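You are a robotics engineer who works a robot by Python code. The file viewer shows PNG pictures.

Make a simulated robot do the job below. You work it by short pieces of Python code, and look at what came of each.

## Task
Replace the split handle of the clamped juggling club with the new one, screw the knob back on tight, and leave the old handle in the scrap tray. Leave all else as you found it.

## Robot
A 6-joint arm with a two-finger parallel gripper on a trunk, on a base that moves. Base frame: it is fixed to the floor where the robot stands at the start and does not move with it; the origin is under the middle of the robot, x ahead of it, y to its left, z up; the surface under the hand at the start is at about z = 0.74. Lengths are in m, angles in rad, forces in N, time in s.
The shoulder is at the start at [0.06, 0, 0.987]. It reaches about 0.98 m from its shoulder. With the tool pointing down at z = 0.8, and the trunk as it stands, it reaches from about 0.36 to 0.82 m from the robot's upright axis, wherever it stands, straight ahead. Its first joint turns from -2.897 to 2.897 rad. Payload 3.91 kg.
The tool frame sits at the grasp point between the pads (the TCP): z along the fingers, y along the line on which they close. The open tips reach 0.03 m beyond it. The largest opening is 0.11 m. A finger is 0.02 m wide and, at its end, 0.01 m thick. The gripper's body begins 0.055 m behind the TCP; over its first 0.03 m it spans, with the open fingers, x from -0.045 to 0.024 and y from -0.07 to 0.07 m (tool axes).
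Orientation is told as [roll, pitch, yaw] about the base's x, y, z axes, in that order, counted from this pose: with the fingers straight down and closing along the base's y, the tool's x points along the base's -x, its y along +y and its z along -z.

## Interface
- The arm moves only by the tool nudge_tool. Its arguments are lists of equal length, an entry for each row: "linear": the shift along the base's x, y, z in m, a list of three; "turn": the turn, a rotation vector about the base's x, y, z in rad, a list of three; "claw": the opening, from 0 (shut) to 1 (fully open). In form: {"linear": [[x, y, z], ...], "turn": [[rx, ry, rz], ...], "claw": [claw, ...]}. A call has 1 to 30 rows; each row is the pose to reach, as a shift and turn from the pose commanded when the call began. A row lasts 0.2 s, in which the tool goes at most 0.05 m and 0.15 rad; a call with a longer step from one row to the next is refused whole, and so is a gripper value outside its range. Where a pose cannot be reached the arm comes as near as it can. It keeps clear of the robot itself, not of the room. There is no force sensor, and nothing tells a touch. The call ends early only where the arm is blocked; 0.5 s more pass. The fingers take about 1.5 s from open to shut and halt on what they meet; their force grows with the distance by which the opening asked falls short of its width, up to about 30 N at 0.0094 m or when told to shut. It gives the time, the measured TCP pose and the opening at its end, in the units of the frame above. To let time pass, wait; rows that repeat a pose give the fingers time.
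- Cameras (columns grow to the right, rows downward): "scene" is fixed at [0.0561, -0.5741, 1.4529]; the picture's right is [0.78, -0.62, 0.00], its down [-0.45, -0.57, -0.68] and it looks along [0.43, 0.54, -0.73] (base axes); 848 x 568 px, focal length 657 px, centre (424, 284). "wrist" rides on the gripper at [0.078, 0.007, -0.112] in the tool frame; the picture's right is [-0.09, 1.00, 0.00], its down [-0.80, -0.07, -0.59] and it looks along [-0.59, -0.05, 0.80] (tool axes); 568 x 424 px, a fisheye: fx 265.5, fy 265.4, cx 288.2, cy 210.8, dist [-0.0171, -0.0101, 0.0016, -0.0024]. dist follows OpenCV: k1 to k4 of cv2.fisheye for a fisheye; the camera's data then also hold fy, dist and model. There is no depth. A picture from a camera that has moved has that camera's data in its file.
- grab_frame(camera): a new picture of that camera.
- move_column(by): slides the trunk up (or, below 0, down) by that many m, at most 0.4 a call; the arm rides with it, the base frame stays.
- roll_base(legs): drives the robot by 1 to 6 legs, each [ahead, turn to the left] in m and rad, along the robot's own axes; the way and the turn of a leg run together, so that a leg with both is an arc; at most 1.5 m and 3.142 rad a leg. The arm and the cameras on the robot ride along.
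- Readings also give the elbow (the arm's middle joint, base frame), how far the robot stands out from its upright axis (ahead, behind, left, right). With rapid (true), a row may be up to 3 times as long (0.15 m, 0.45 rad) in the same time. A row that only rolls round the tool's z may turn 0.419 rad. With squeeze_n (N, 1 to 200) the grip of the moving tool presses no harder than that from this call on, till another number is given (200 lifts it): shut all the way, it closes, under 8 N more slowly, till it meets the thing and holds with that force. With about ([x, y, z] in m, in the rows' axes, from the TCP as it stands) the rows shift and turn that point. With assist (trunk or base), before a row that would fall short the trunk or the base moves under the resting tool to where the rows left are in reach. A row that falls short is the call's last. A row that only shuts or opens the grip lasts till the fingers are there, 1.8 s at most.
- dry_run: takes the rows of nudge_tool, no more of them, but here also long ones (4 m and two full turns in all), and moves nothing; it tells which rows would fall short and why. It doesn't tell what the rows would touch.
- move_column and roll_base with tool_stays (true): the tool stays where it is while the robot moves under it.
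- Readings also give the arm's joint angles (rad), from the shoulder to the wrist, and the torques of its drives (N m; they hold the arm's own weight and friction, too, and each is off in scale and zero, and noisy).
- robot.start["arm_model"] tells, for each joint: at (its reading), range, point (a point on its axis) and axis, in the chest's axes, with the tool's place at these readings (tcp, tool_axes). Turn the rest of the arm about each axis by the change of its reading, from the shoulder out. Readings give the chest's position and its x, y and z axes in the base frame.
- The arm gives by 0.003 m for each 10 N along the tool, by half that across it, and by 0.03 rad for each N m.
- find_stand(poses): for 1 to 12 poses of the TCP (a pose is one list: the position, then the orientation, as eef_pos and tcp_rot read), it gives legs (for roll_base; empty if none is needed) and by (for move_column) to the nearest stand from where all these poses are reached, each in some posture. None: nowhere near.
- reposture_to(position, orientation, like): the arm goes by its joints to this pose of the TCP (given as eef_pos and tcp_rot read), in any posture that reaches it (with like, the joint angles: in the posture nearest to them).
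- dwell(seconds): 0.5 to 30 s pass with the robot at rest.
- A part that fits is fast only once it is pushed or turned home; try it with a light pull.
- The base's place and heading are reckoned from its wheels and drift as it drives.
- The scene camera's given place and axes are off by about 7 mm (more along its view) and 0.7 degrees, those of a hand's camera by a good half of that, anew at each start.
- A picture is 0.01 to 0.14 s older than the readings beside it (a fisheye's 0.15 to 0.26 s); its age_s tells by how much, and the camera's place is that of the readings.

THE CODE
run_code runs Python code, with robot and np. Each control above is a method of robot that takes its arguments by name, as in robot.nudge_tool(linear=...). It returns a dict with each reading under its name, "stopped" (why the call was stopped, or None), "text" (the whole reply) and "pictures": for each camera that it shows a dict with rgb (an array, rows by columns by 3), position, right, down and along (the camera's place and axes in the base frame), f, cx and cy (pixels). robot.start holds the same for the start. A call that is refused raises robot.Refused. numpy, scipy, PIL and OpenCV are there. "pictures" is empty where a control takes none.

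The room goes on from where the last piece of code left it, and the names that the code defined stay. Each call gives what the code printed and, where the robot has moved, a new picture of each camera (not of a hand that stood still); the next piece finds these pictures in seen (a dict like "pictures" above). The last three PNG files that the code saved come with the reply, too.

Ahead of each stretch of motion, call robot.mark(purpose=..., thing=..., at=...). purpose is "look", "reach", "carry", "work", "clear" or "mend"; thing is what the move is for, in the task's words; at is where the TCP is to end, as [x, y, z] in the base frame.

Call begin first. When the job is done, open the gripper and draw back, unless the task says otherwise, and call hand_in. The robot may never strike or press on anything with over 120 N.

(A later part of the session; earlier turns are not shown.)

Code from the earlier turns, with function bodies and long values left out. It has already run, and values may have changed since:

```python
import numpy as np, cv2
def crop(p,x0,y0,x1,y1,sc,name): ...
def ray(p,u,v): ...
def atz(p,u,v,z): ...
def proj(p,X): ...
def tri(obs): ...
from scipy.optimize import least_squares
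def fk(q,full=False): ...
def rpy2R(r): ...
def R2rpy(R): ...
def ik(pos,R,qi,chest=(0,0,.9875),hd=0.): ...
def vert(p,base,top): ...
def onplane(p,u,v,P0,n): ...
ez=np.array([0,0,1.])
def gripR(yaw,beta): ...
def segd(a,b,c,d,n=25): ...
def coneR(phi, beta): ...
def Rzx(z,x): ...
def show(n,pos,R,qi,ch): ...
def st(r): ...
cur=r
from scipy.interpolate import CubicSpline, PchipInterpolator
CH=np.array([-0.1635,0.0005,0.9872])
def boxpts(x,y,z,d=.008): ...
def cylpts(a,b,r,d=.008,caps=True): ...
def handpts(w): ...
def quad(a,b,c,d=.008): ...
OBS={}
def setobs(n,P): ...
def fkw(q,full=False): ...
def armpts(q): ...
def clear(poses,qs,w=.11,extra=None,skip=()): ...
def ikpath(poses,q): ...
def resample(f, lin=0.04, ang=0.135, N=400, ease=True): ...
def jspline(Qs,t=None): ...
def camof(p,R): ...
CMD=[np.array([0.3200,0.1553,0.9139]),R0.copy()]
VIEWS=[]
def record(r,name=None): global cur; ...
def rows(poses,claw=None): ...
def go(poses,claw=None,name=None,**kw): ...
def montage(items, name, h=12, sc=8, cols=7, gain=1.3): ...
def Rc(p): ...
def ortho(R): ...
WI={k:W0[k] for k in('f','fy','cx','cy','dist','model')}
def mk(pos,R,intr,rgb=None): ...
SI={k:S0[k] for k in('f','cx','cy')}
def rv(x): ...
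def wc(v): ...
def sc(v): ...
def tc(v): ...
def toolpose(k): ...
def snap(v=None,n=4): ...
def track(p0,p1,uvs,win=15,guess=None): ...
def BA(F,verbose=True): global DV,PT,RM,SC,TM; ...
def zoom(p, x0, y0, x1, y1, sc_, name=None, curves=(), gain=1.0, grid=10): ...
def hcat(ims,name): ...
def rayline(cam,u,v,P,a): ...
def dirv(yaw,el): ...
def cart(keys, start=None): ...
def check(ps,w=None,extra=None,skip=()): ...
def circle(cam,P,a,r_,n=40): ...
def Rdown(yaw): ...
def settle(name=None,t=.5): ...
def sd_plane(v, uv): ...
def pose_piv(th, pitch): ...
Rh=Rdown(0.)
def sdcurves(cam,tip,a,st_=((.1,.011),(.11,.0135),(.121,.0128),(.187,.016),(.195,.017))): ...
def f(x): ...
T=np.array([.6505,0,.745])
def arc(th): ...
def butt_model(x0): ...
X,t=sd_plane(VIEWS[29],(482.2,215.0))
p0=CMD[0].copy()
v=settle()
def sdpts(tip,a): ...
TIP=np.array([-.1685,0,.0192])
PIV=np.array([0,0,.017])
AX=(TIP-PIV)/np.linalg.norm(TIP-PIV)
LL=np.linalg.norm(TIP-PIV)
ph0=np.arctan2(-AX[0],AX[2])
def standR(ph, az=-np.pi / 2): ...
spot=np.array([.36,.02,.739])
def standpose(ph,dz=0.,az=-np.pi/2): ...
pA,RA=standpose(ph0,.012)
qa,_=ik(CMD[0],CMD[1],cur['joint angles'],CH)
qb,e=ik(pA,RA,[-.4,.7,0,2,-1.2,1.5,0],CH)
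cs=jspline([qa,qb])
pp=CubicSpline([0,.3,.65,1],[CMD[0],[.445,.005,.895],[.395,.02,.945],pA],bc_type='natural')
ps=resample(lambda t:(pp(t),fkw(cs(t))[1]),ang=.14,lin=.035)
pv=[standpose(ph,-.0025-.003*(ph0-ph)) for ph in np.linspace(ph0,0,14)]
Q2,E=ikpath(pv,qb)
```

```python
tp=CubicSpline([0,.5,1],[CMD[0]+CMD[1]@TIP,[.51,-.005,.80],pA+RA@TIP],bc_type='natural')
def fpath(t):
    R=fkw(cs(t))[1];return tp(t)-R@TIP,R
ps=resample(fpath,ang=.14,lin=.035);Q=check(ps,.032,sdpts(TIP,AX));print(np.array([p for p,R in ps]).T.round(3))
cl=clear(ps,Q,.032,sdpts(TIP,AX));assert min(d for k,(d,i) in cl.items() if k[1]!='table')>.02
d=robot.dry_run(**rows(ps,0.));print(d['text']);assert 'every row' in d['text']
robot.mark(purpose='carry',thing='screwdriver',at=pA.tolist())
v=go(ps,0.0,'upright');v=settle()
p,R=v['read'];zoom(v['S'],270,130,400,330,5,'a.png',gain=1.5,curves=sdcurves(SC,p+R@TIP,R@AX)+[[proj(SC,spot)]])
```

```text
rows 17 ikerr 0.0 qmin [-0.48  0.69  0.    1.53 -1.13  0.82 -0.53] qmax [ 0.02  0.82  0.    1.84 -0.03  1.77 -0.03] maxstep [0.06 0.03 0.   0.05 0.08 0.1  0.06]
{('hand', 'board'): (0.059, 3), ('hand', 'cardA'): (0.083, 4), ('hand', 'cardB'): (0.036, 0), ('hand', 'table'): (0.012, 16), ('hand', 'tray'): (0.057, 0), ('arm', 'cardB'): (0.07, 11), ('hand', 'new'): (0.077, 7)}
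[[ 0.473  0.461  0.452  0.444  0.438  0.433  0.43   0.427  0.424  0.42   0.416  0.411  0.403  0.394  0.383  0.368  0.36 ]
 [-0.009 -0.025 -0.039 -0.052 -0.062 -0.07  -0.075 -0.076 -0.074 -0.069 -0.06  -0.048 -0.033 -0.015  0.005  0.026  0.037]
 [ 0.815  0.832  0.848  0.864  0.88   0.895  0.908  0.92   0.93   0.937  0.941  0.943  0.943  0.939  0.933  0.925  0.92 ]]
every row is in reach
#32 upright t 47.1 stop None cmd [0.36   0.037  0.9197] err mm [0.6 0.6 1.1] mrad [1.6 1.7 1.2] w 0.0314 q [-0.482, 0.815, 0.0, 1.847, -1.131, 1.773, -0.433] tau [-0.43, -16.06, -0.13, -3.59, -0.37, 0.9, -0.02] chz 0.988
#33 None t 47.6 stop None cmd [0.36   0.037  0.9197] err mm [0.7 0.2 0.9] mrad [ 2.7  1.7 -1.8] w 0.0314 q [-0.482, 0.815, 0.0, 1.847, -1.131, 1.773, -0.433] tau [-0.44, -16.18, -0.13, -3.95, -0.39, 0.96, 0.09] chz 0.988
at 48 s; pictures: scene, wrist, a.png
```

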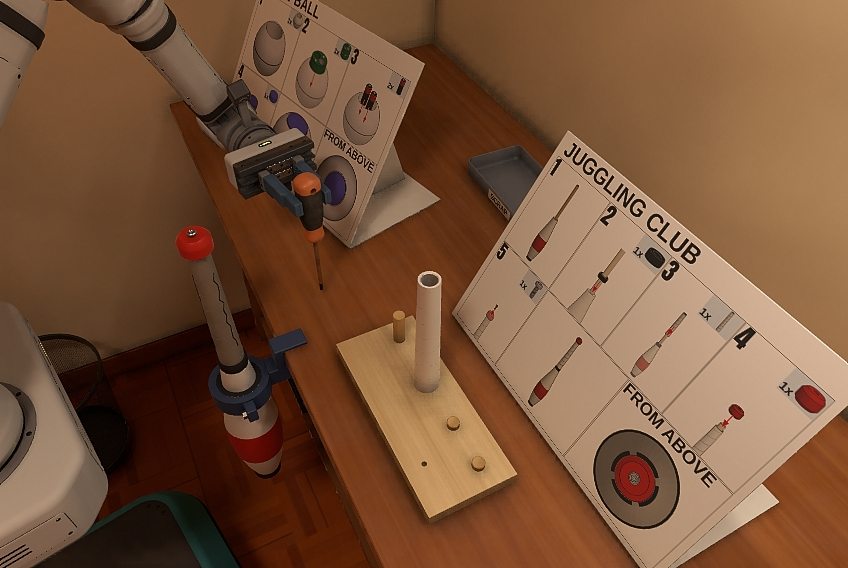

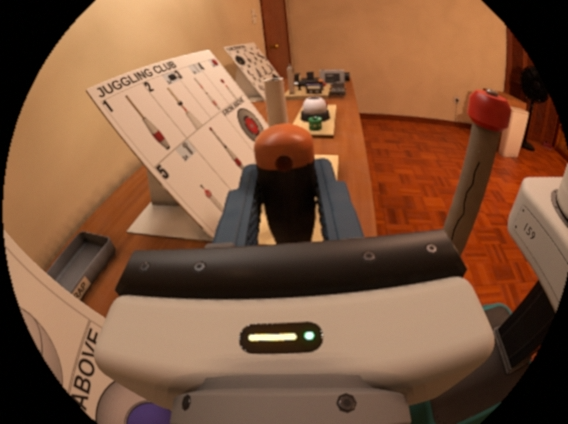

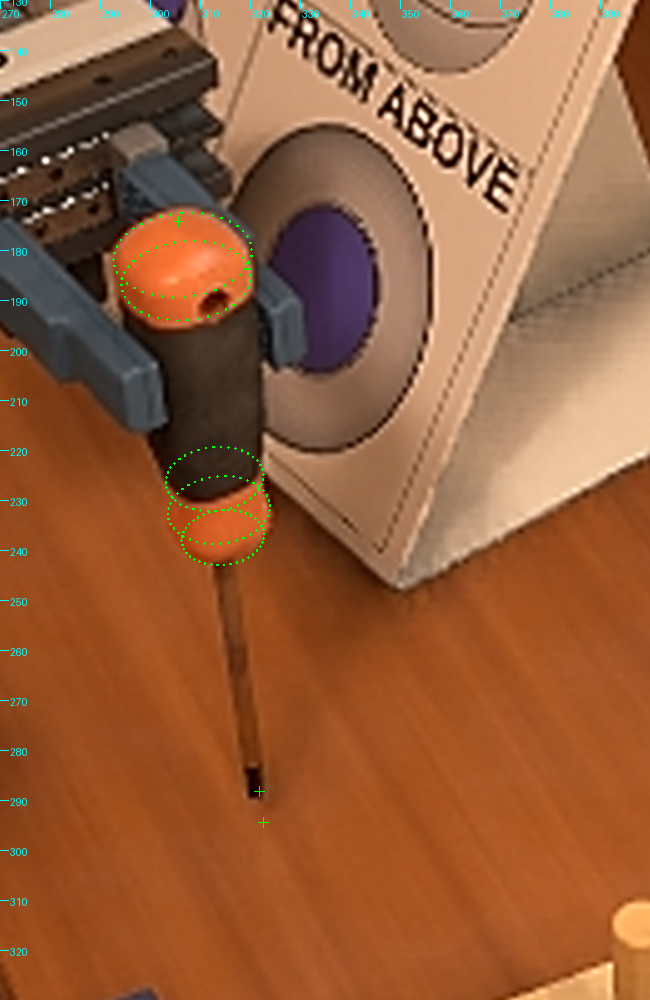

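```python
robot.mark(purpose='work',thing='screwdriver',at=standpose(0,-.006)[0].tolist())
v=go([standpose(ph0,.006),standpose(ph0,.001)],0.0,'tip down')
def feedpose(ph): return standpose(ph,-.0015-.003*(ph0-ph))
phs=[ph0,ph0-.05]+list(np.linspace(ph0-.16,np.radians(47),6))+[np.radians(45)]
v=go([feedpose(x) for x in phs],0.0,'half',squeeze_n=6);v=settle()
p,R=v['read'];tipw=spot;zoom(v['S'],270,130,400,330,5,'a.png',gain=1.5,curves=sdcurves(SC,spot,-ez))
zoom(v['W'],220,110,370,260,6,'b.png',gain=1.4,curves=sdcurves(wc(v),spot,-ez))
```

```text
#34 tip down t 48.4 stop None cmd [0.36   0.037  0.9087] err mm [0.7 0.6 1.3] mrad [1.6 1.8 1.2] w 0.0314 q [-0.482, 0.84, 0.0, 1.84, -1.127, 1.766, -0.417] tau [0.6, -15.27, 0.04, -3.05, -0.13, 0.1, 0.05] chz 0.9881
#35 half t 50.6 stop None cmd [0.36   0.032  0.9157] err mm [ 0.8 -0.2 -0.3] mrad [-0.6 -4.2 -1.6] w 0.0318 q [-0.363, 0.508, 0.0, 1.932, -0.798, 1.182, -0.703] tau [0.06, -14.3, 1.0, -5.45, -0.32, 0.64, 0.0] chz 0.9879
#36 None t 51.1 stop None cmd [0.36   0.032  0.9157] err mm [ 1.1 -0.1 -0.3] mrad [-2.6 -4.2 -1.5] w 0.0318 q [-0.365, 0.508, 0.0, 1.932, -0.798, 1.183, -0.703] tau [-0.61, -13.81, 0.21, -5.56, -0.41, 0.75, 0.05] chz 0.988
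at 51 s; pictures: scene, wrist, a.png, b.png
```

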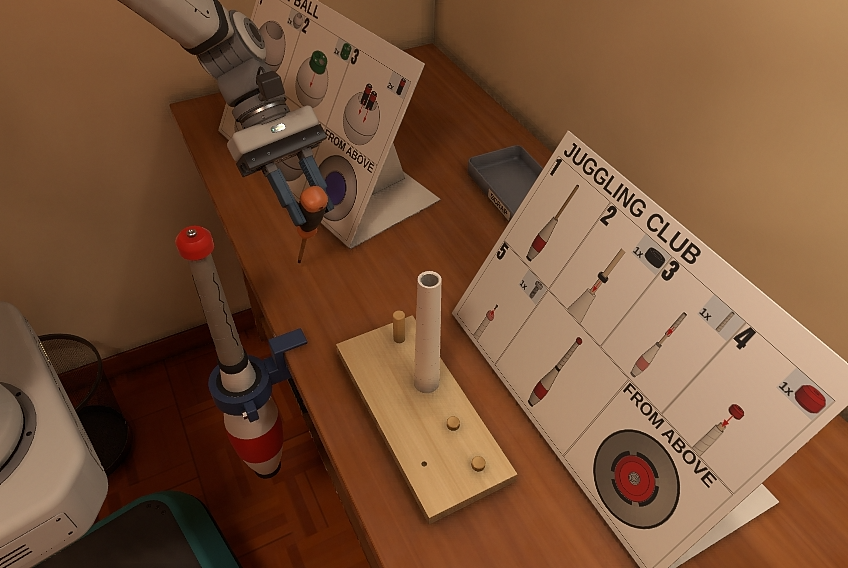

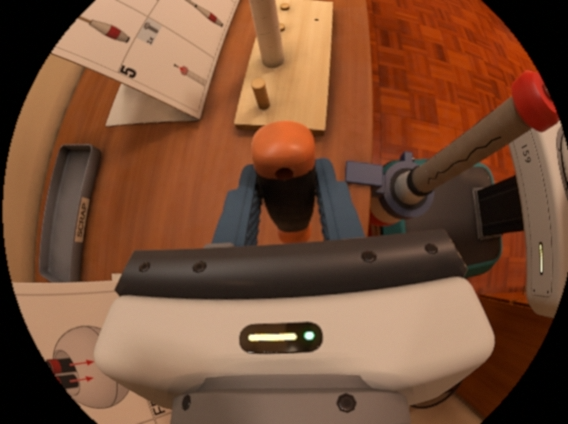

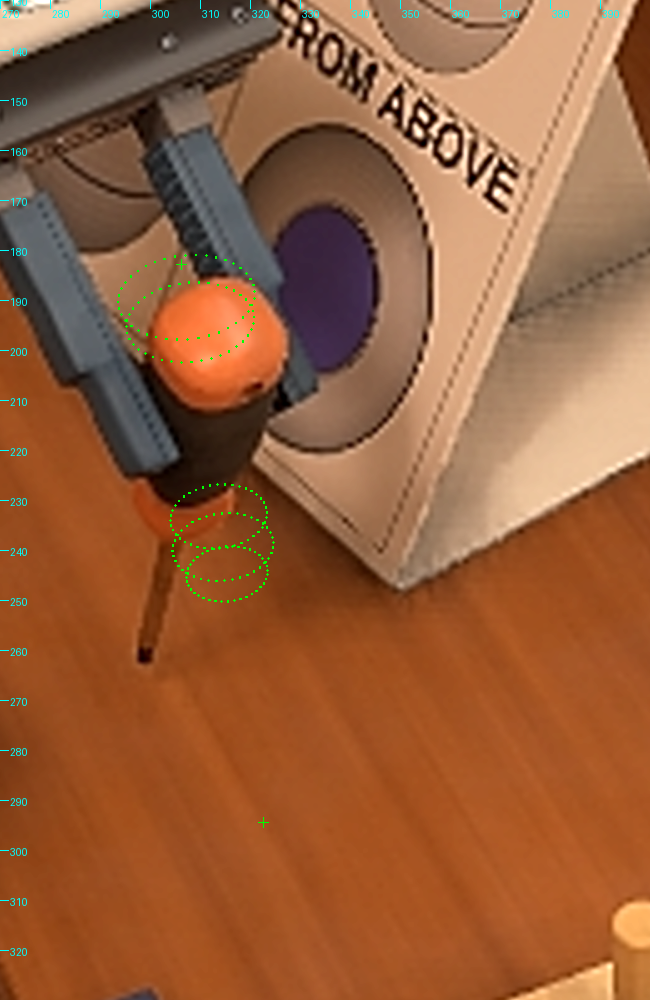

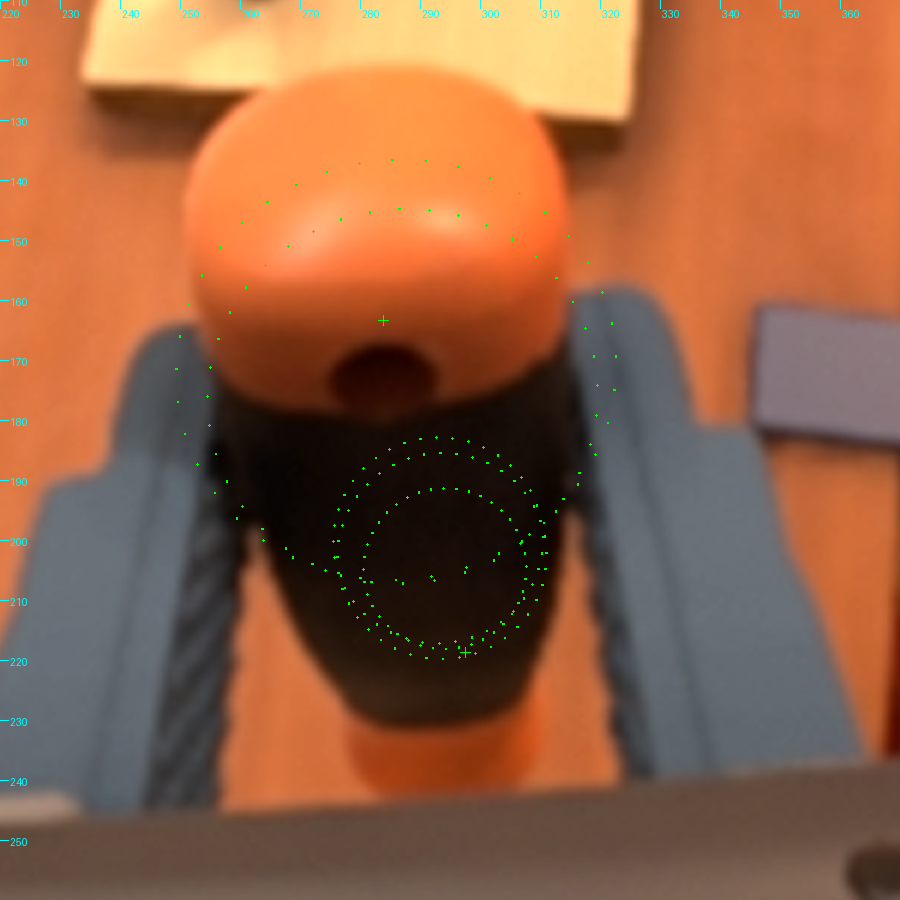

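```python
def fit_sd(v,sobs,wobs,x0):
    # pose of the screwdriver in the tool's x-z plane. obs: ('tip',u,v) ('ax',u,v) ('pair',p1,p2) ('hole',side,u,v)
    p,R=v['read'];cw=tc(v)
    cS=mk(R.T@(SC['position']-p),R.T@Rc(SC),SI,v['S']['rgb'])
    def f(x):
        P=x[:3];a=np.array([-np.sin(x[3]),x[4],np.cos(x[3])]);a/=np.linalg.norm(a);up=np.cross(a,[0,1,0]);o=[[(P-a*.16)[1]*1.0,x[4]*.2]]
        for cam,obs,k in ((cS,sobs,.0012),(cw,wobs,.0008)):
            for ob in obs:
                if ob[0]=='tip':o.append((proj(cam,P)-ob[1:])*k)
                if ob[0]=='ax':o.append([rayline(cam,*ob[1:],P,a)[0]])
                if ob[0]=='pair':o.append([(rayline(cam,*ob[1],P,a)[0]+rayline(cam,*ob[2],P,a)[0])/2])
                if ob[0]=='hole':o.append((proj(cam,P-a*HT+ob[1]*up*HR)-ob[2:])*k)
        return np.concatenate(o)
    r=least_squares(f,x0,x_scale=.001);P=r.x[:3];a=np.array([-np.sin(r.x[3]),r.x[4],np.cos(r.x[3])]);a/=np.linalg.norm(a)
    print('tip',P,'angle',np.degrees(r.x[3]).round(2),'ay',r.x[4].round(4),'res',(r.fun*1000).round(1))
    if abs(a[0])>.2:k=P[0]/a[0];print(' crosses x=0 at t',round(k,4),'z',(P-a*k)[2].round(4))
    k=(P[2]-.017)/a[2];print(' crosses z=.017 at t',round(k,4),'x',(P-a*k)[0].round(4))
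    return P,a,cS,cw
HT,HR=.1915,.0152
print(np.cross([-1,0,0],[0,1,0]))
P,a,cS,cw=fit_sd(VIEWS[33],[('tip',320.8,289.5),('ax',314.5,245),('pair',(291,184),(321,182)),('hole',-1,312.8,190)],[('hole',1,283.5,163.3)],np.r_[TIP,1.55,0])
P,a,cS,cw=fit_sd(VIEWS[36],[('tip',298.7,262.5),('ax',303,240),('pair',(300.5,194),(327.5,201)),('hole',-1,321,207.3)],[('hole',1,283.8,173.5)],np.r_[-.155,0,.08,1.2,0])
hcat([zoom(cw,230,110,350,250,6,gain=1.5,curves=sdcurves(cw,P,a)),zoom(cS,280,170,350,280,8,gain=1.5,curves=sdcurves(cS,P,a))],'a.png')
p,R=VIEWS[36]['read'];print(p+R@P)
```

```text
[ 0  0 -1]
tip [-0.1693  0.0012  0.019 ] angle 89.25 ay 0.0037 res [ 0.6  0.7  0.3 -0.8  0.7  0.5  0.2 -0.3  0.8  0.3]
 crosses x=0 at t 0.1693 z 0.0168
 crosses z=.017 at t 0.1507 x -0.0185
tip [-0.1538  0.0006  0.0753] angle 69.63 ay 0.0034 res [ 0.1  0.7 -0.  -0.7  1.1 -0.2 -1.   0.3 -0.1 -0. ]
 crosses x=0 at t 0.164 z 0.0182
 crosses z=.017 at t 0.1675 x 0.0032
[0.3612 0.087  0.7533]
at 51 s; pictures: a.png
```

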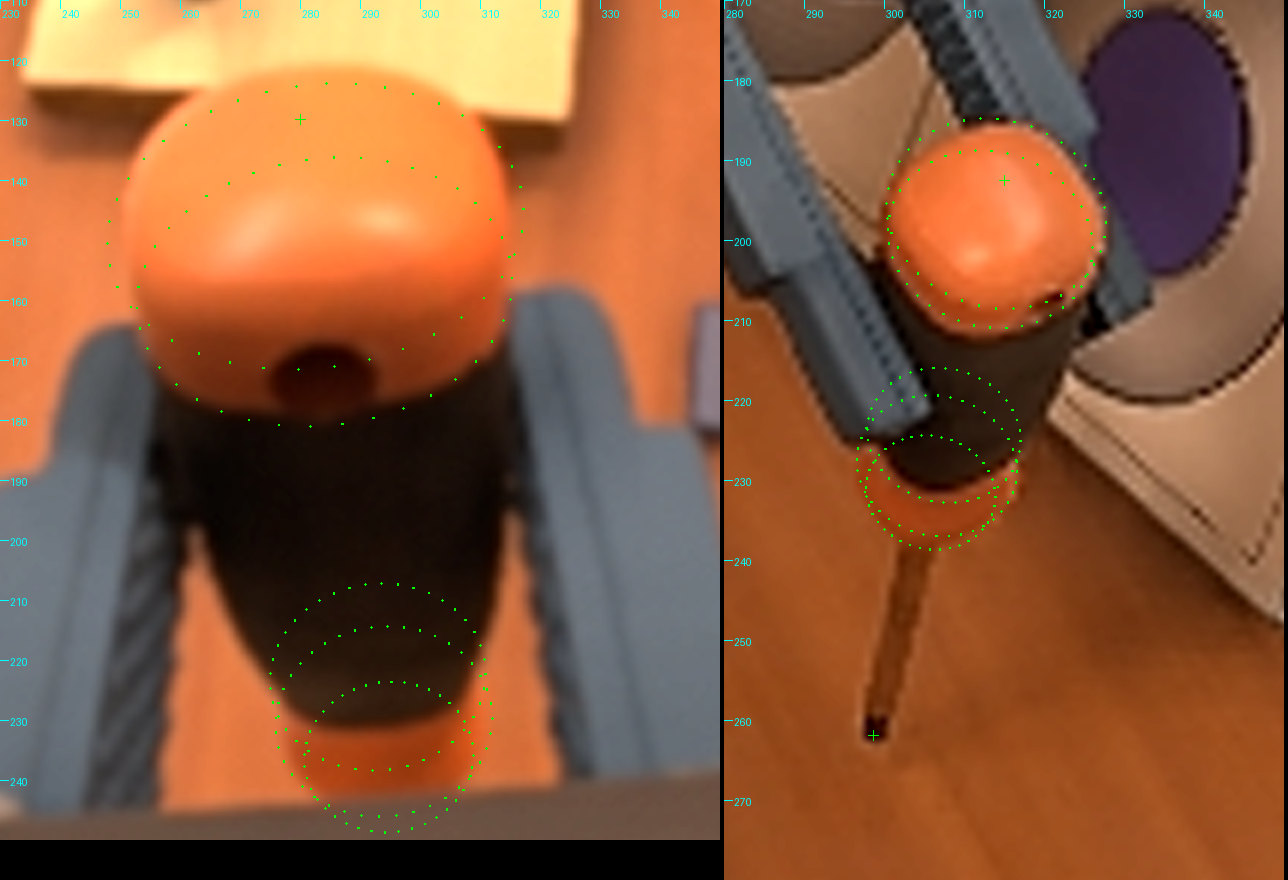

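```python
TZ=.742;GAM=np.radians(20);LL=.164;PIV=np.array([0,0,.018]);ph1=np.radians(69.6)
def leanpose(ph,dl=0.,dz=0.,spot=np.array([.36,-.03,TZ]),az=-np.pi/2,gam=None):
    # ph: angle left between screwdriver and fingers; the screwdriver leans by GAM, tip ahead
    g=GAM if gam is None else gam
    R=standR(ph+g,az);h=np.array([np.cos(az),np.sin(az),0]);a=np.sin(g)*h-np.cos(g)*ez
    return spot-a*(LL+dl)+[0,0,dz]-R@PIV,R
pB,RB=leanpose(ph1,dz=.008)
mid=standR(np.radians(68));ps=resample(cart([(np.array([.36,.035,.925]),mid),(pB,RB)]),ang=.13)+[leanpose(ph1,dz=.002),leanpose(ph1,dz=-.0005)]
print(np.array([p+R@P for p,R in ps]).T.round(3))
phs=[ph1-.05]+list(np.linspace(ph1-.16,np.radians(8),9))+[np.radians(4)]
pv=[leanpose(x,dl=-.0005-.0015*(ph1-x)) for x in phs]
Q=check(ps+pv,.032)
d=robot.dry_run(**rows(ps+pv,0.));print(d['text']);assert 'every row' in d['text']
robot.mark(purpose='work',thing='screwdriver',at=pv[-1][0].tolist())
v=go(ps+pv,0.0,'swivelled');v=settle()
zoom(v['S'],280,150,400,350,5,'a.png',gain=1.5)
zoom(v['W'],220,80,370,260,6,'b.png',gain=1.4)
```

```text
[[ 0.359  0.359  0.359  0.359  0.359  0.359  0.359  0.359  0.359]
 [ 0.077  0.056  0.035  0.015 -0.005 -0.022 -0.03  -0.03  -0.03 ]
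 [ 0.754  0.754  0.754  0.755  0.754  0.751  0.75   0.744  0.741]]
rows 20 ikerr 0.0 qmin [-0.49  0.41  0.    1.82 -1.12  0.94 -0.98] qmax [-0.24  0.88  0.    1.97 -0.51  1.78 -0.4 ] maxstep [0.04 0.08 0.   0.02 0.09 0.1  0.1 ]
{('arm', 'cardB'): (0.079, 8), ('hand', 'cardB'): (0.091, 8), ('arm', 'table'): (0.098, 8), ('hand', 'club'): (0.097, 19)}
every row is in reach
#37 swivelled t 55.4 stop None cmd [0.36   0.0327 0.9105] err mm [-0.7 -1.   2.3] mrad [-1.1 -0.9  0.6] w 0.0319 q [-0.243, 0.405, 0.0, 1.97, -0.513, 0.937, -0.986] tau [-0.16, -12.2, 0.07, -5.85, -0.13, 0.1, 0.01] chz 0.9879
#38 None t 55.9 stop None cmd [0.36   0.0327 0.9105] err mm [-0.5 -0.8  2.2] mrad [-2.1 -0.9  1.6] w 0.0318 q [-0.243, 0.407, 0.0, 1.969, -0.513, 0.939, -0.986] tau [0.09, -12.21, 0.11, -6.11, -0.17, 0.22, -0.05] chz 0.9879
at 56 s; pictures: scene, wrist, a.png, b.png
```

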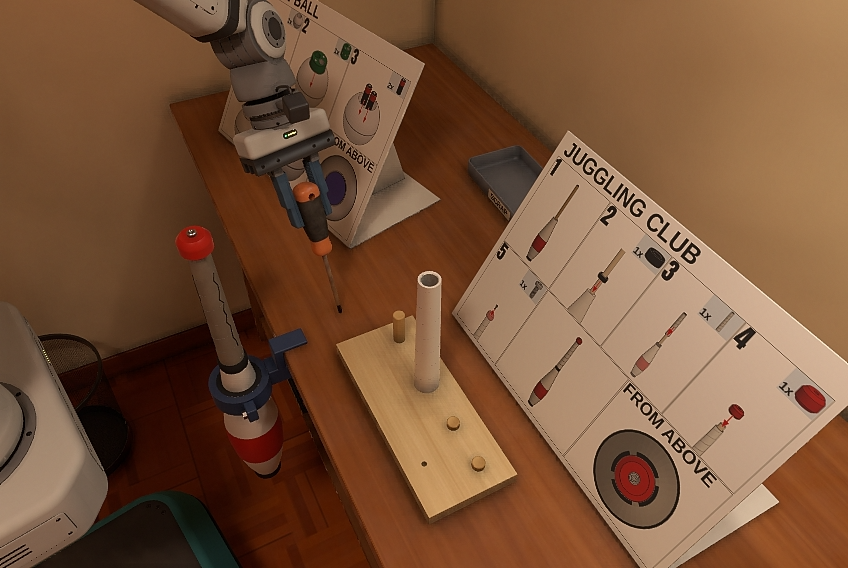

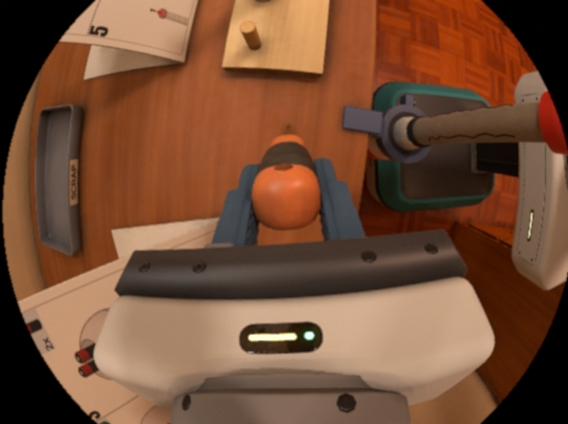

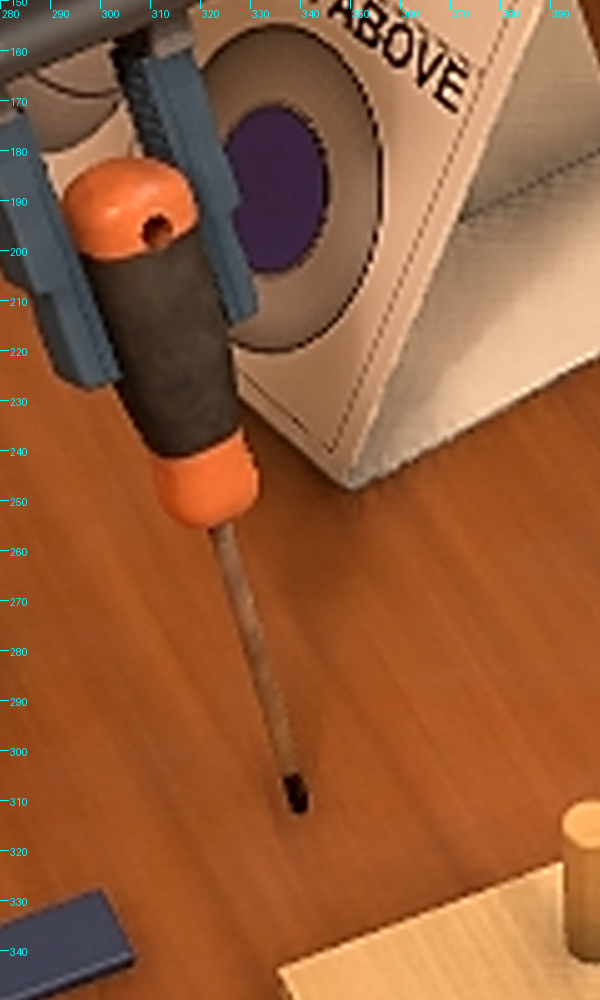

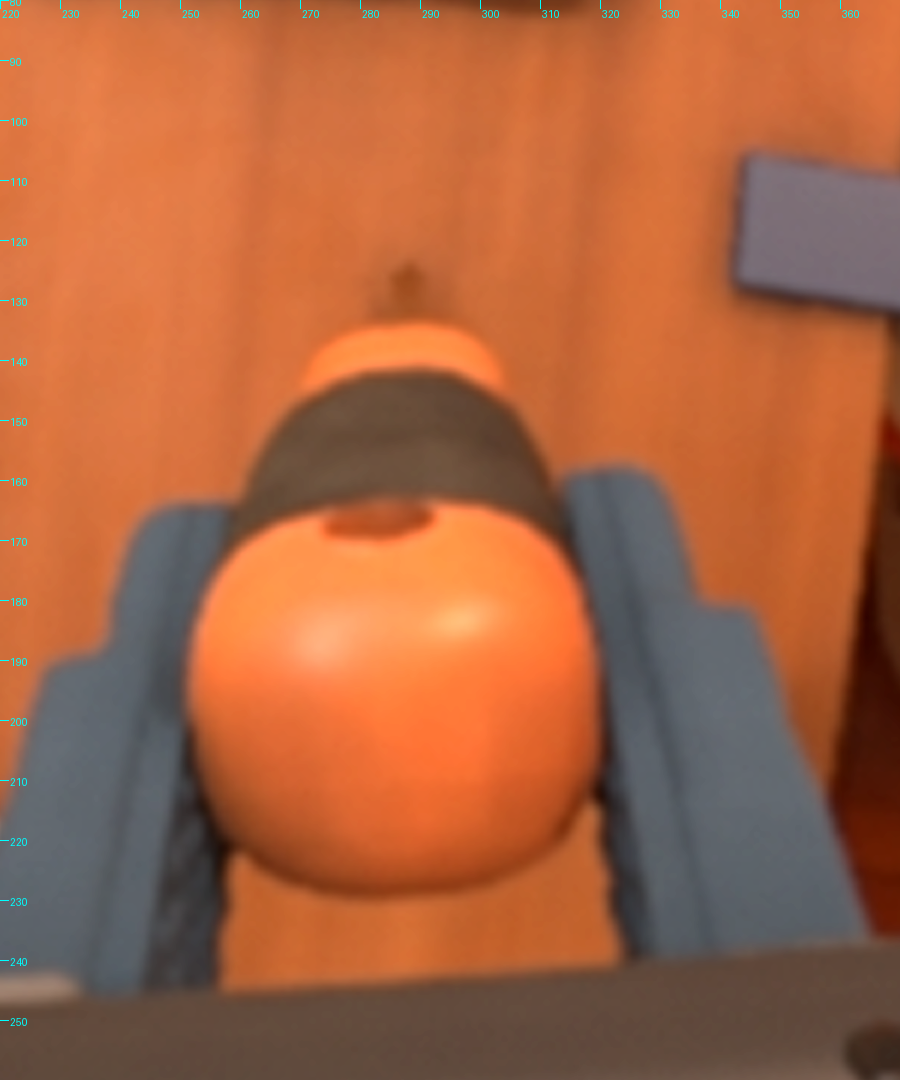

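```python
v=VIEWS[38]
P,a,cS,cw=fit_sd(v,[('tip',339.8,312.3),('ax',324,257),('ax',338,303),('pair',(292.6,192),(319.7,189)),('pair',(311,246),(331.5,245)),('hole',1,311.5,196)],[('tip',287.7,124.5),('hole',1,283,166.5),('pair',(251.3,195),(320,197))],np.r_[-.01,0,.18,.1,0])
hcat([zoom(cw,230,110,350,250,6,gain=1.2,curves=sdcurves(cw,P,a)),zoom(cS,280,170,360,320,6,gain=1.5,curves=sdcurves(cS,P,a))],'a.png')
p,R=v['read'];print(p+R@P)
```

```text
tip [-0.018   0.0007  0.1814] angle 16.82 ay -0.0085 res [ 2.1 -1.7 -0.7  1.1  3.8 -1.4  7.3  4.  -3.5  0.8  1.1  0.6  4.3  2.   1.9]
 crosses x=0 at t 0.062 z 0.122
 crosses z=.017 at t 0.1718 x 0.0318
[ 0.359  -0.0259  0.7398]
at 56 s; pictures: a.png
```

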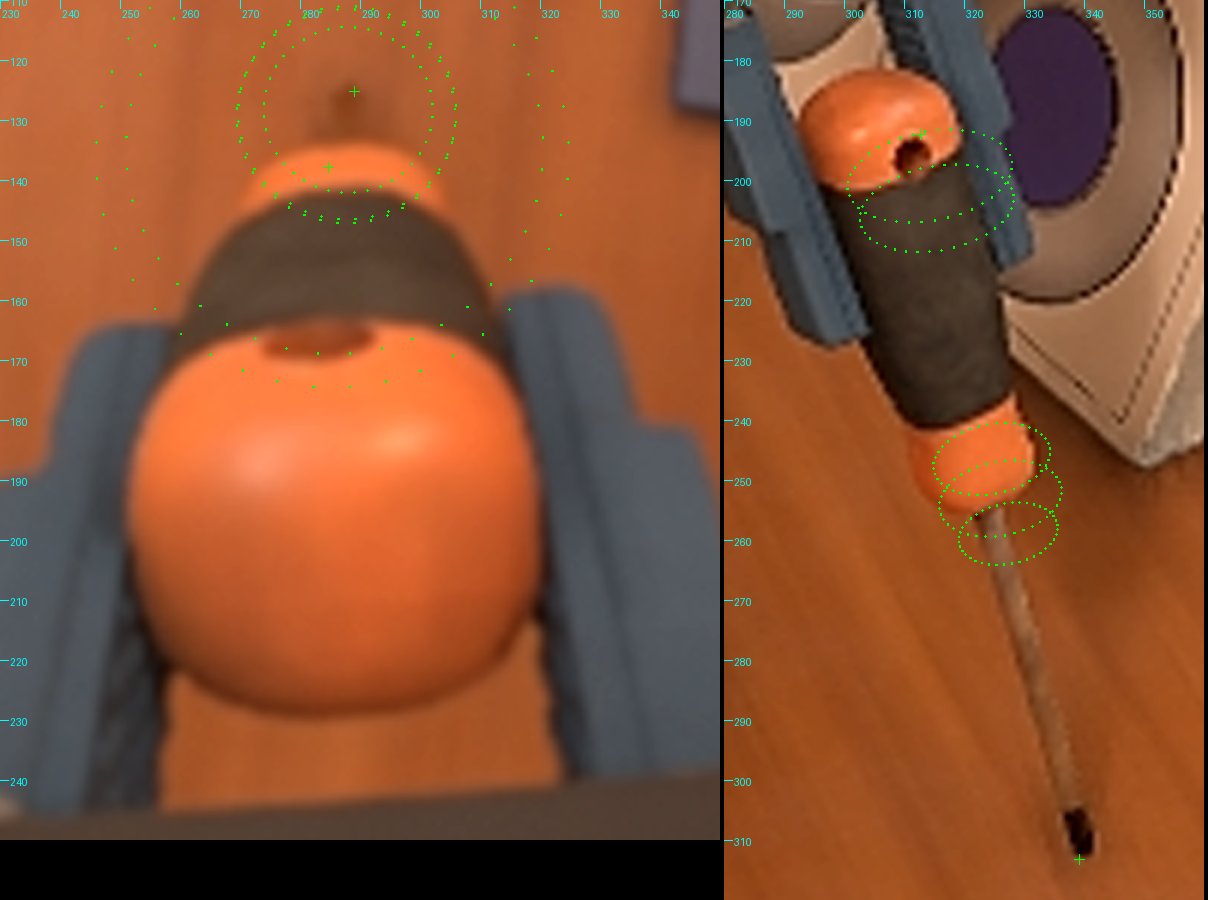

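```python
P,a,cS,cw=fit_sd(v,[('tip',339.8,312.3),('ax',324,257),('ax',338,303),('pair',(292.6,192),(319.7,189)),('pair',(311,246),(331.5,245)),('hole',-1,311.5,196)],[('tip',287.7,124.5),('hole',-1,283,166.5),('pair',(251.3,195),(320,197))],np.r_[-.01,0,.18,.1,0])
hcat([zoom(cw,230,110,350,250,6,gain=1.2,curves=sdcurves(cw,P,a)),zoom(cS,280,170,360,320,6,gain=1.5,curves=sdcurves(cS,P,a))],'a.png')
p,R=v['read'];print(p+R@P)
```

```text
tip [-0.0168 -0.0007  0.1806] angle 8.06 ay -0.0014 res [-0.4 -0.3  0.6  0.2  0.2 -0.6 -1.6 -0.6 -0.4 -0.4  0.1  0.1 -1.  -0.5  0.3]
 crosses z=.017 at t 0.1652 x 0.0064
[ 0.3604 -0.0266  0.741 ]
at 56 s; pictures: a.png
```

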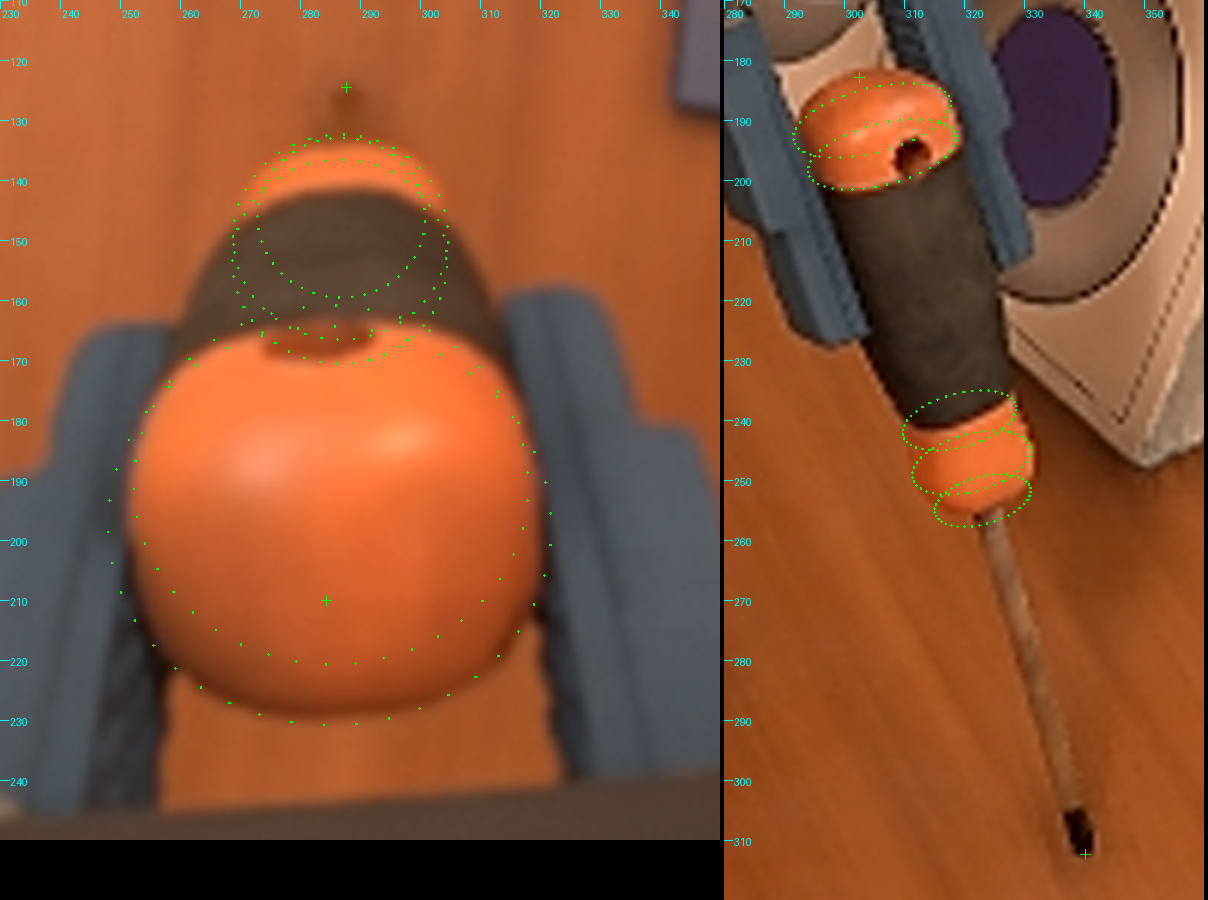

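```python
ring=np.array([.0069,0,.013]);pr=CMD[0]+CMD[1]@ring;Rn=CMD[1].copy()
ps=[]
for dg in (2,4.2,5.6):
    R=standR(np.radians(24-dg));ps.append((pr-R@ring,R))
v=go(ps,0.0,'swivel rest')
robot.mark(purpose='carry',thing='screwdriver',at=[.2,-.009,1.16])
p0=CMD[0].copy();R=CMD[1].copy()
v=go([(p0+[0,0,.001],R),(p0+[0,0,.002],R),(p0+[0,0,.008],R),(p0+[0,0,.02],R)],0.0,'lift',squeeze_n=200);v=settle()
hcat([zoom(v['W'],230,90,350,250,6,gain=1.2),zoom(v['S'],270,160,360,320,6,gain=1.5)],'a.png')
```

```text
#39 swivel rest t 56.9 stop None cmd [0.36   0.0317 0.9116] err mm [ 0.8 -1.4  2.5] mrad [-6.9 -0.   1.2] w 0.0318 q [-0.204, 0.386, 0.0, 1.976, -0.414, 0.894, -1.087] tau [0.24, -12.65, 0.49, -5.33, -0.17, 0.04, 0.04] chz 0.9879
#40 lift t 58.1 stop None cmd [0.36   0.0317 0.9316] err mm [-0.9  0.5  1.3] mrad [-0.9  0.9 -0.1] w 0.0312 q [-0.206, 0.354, 0.0, 1.958, -0.396, 0.935, -1.112] tau [-0.36, -11.96, -0.44, -6.43, -0.25, 0.29, 0.03] chz 0.9879
#41 None t 58.6 stop None cmd [0.36   0.0317 0.9316] err mm [-1.2  0.3  1.2] mrad [-0.9  0.9 -0.1] w 0.0312 q [-0.206, 0.354, 0.0, 1.958, -0.398, 0.935, -1.112] tau [-0.18, -11.92, 0.09, -6.12, -0.21, 0.25, 0.01] chz 0.988
at 59 s; pictures: scene, wrist, a.png
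```

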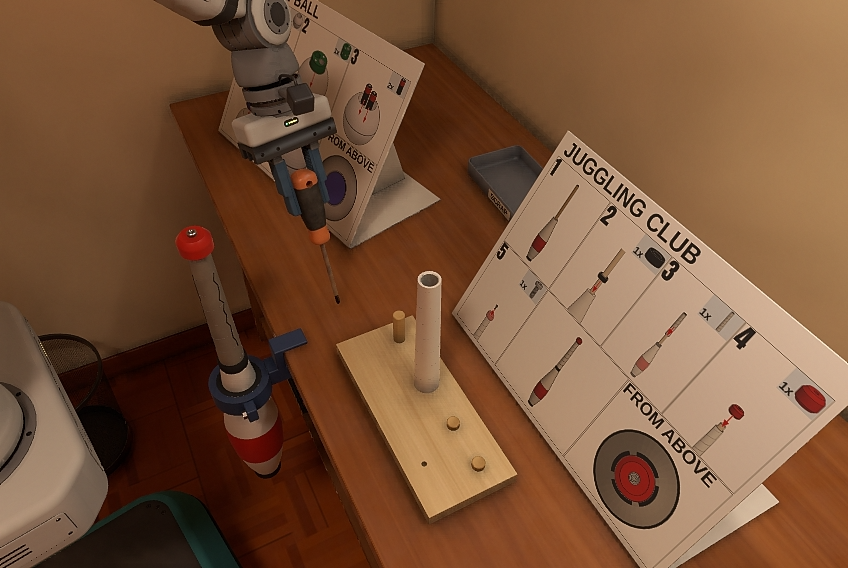

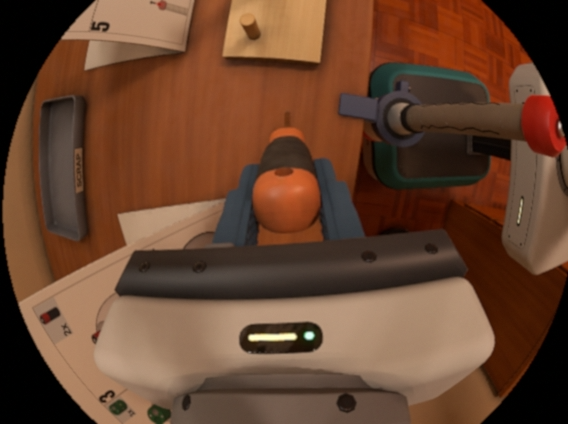

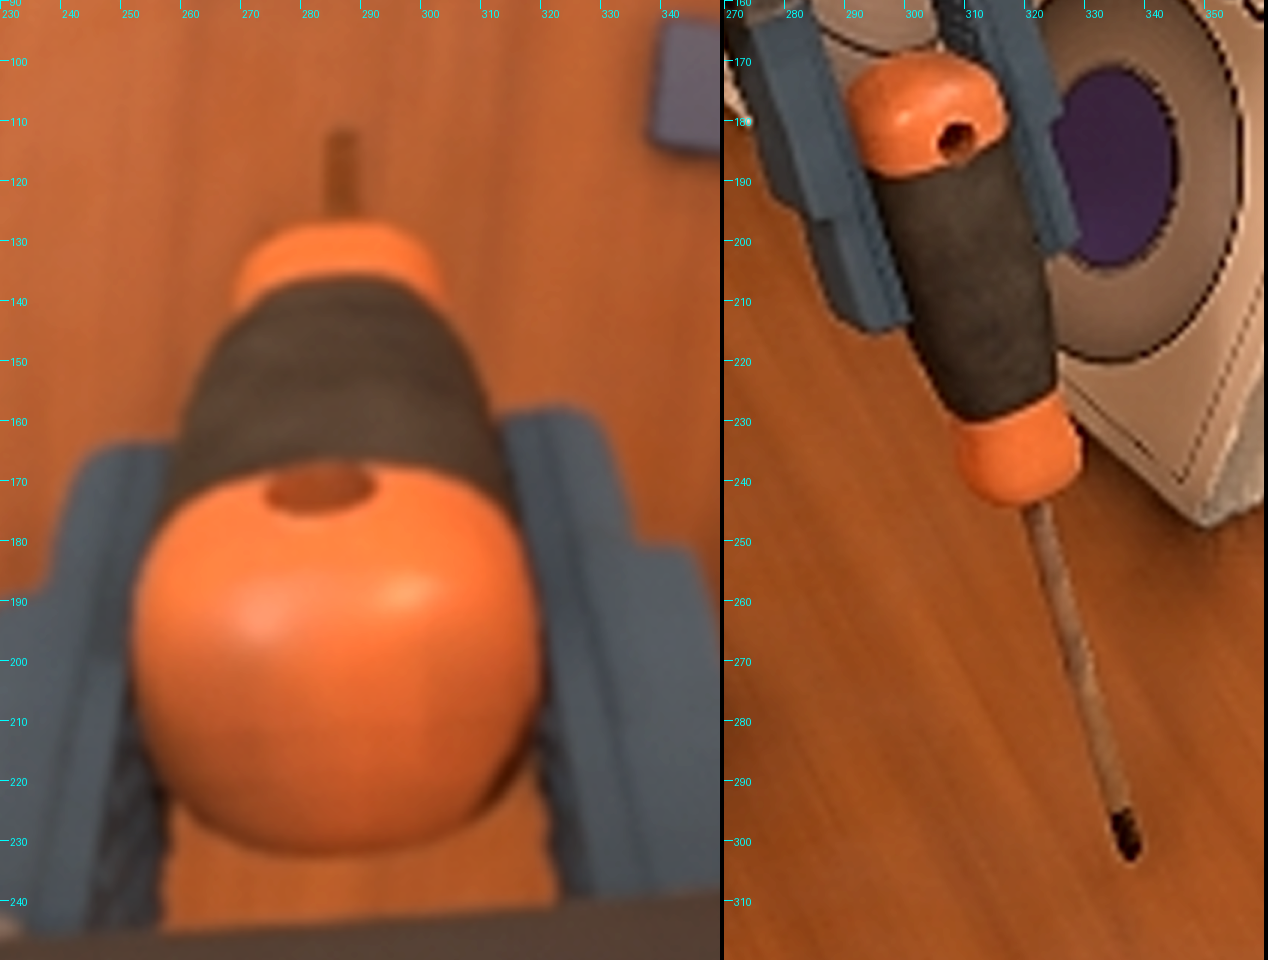

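```python
v=VIEWS[41]
P,a,cS,cw=fit_sd(v,[('tip',337.7,303.3),('ax',322.3,245),('ax',336.2,294),('pair',(290.6,180),(317,178)),('pair',(308.6,234),(329.7,234)),('hole',-1,308.6,183)],[('tip',287.1,112.3),('hole',-1,283.2,171.3),('pair',(252,197),(320,198))],np.r_[0,0,.18,.05,0])
it=[]
for i in (33,36,38,41):
    c=wc(VIEWS[i])
    for n in ('cA','footA','topA','b4','b1','peg','footB','cl1','cl2','hole','p1','p2','lab1','topB'):
        uv=proj(c,PT[n]);dz=(PT[n]-c['position'])@c['along']
        if dz>0 and 8<uv[1]<400 and np.hypot(uv[0]-288,uv[1]-211)<275 and not (115<uv[0]<470 and uv[1]>235) and not (215<uv[0]<360 and uv[1]>120) and not (95<uv[0]<495 and uv[1]>280):it.append(('%s/%d'%(n,i),VIEWS[i]['W'],*uv))
print([(x[0],round(float(x[2]),1),round(float(x[3]),1)) for x in it]);ITS=it
montage(it,'a.png',h=10,sc=9,gain=1.1)
scw=np.array([.2003,-.009,.97])
ims=[]
for i in (33,36,41):
    c=wc(VIEWS[i]);u,w=proj(c,scw);ims.append(zoom(VIEWS[i]['W'],int(u)-35,int(w)-35,int(u)+15,int(w)+40,9,gain=1.4,curves=[[(u,w)]]))
hcat(ims,'b.png')
```

```text
tip [-0.0004 -0.001   0.1812] angle 2.75 ay -0.0027 res [-0.6 -0.5  0.4 -0.6 -1.  -0.9 -1.4 -1.   0.1 -0.1 -0.7 -1.  -1.1 -0.4  0.4]
 crosses z=.017 at t 0.1644 x 0.0075
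[('footA/33', 125.2, 232.0), ('topA/33', 84.4, 89.6), ('footB/33', 86.2, 354.5), ('lab1/33', 61.0, 311.0), ('cA/36', 199.2, 119.2), ('footA/36', 104.4, 125.8), ('peg/36', 257.7, 83.2), ('footB/36', 110.8, 273.4), ('hole/36', 316.6, 19.6), ('p2/36', 279.9, 25.9), ('lab1/36', 74.0, 241.7), ('cA/38', 182.4, 61.7), ('footA/38', 81.9, 79.6), ('b4/38', 220.1, 66.6), ('b1/38', 320.9, 73.3), ('peg/38', 245.6, 25.9), ('footB/38', 109.6, 229.4), ('cl2/38', 343.7, 105.9), ('lab1/38', 69.0, 205.4), ('cA/41', 182.5, 50.8), ('footA/41', 82.1, 70.3), ('b4/41', 220.0, 55.8), ('b1/41', 317.8, 61.9), ('peg/41', 244.7, 18.4), ('footB/41', 115.6, 213.7), ('cl1/41', 337.1, 113.5), ('cl2/41', 339.5, 92.9), ('lab1/41', 74.7, 193.0)]
at 59 s; pictures: a.png, b.png
```

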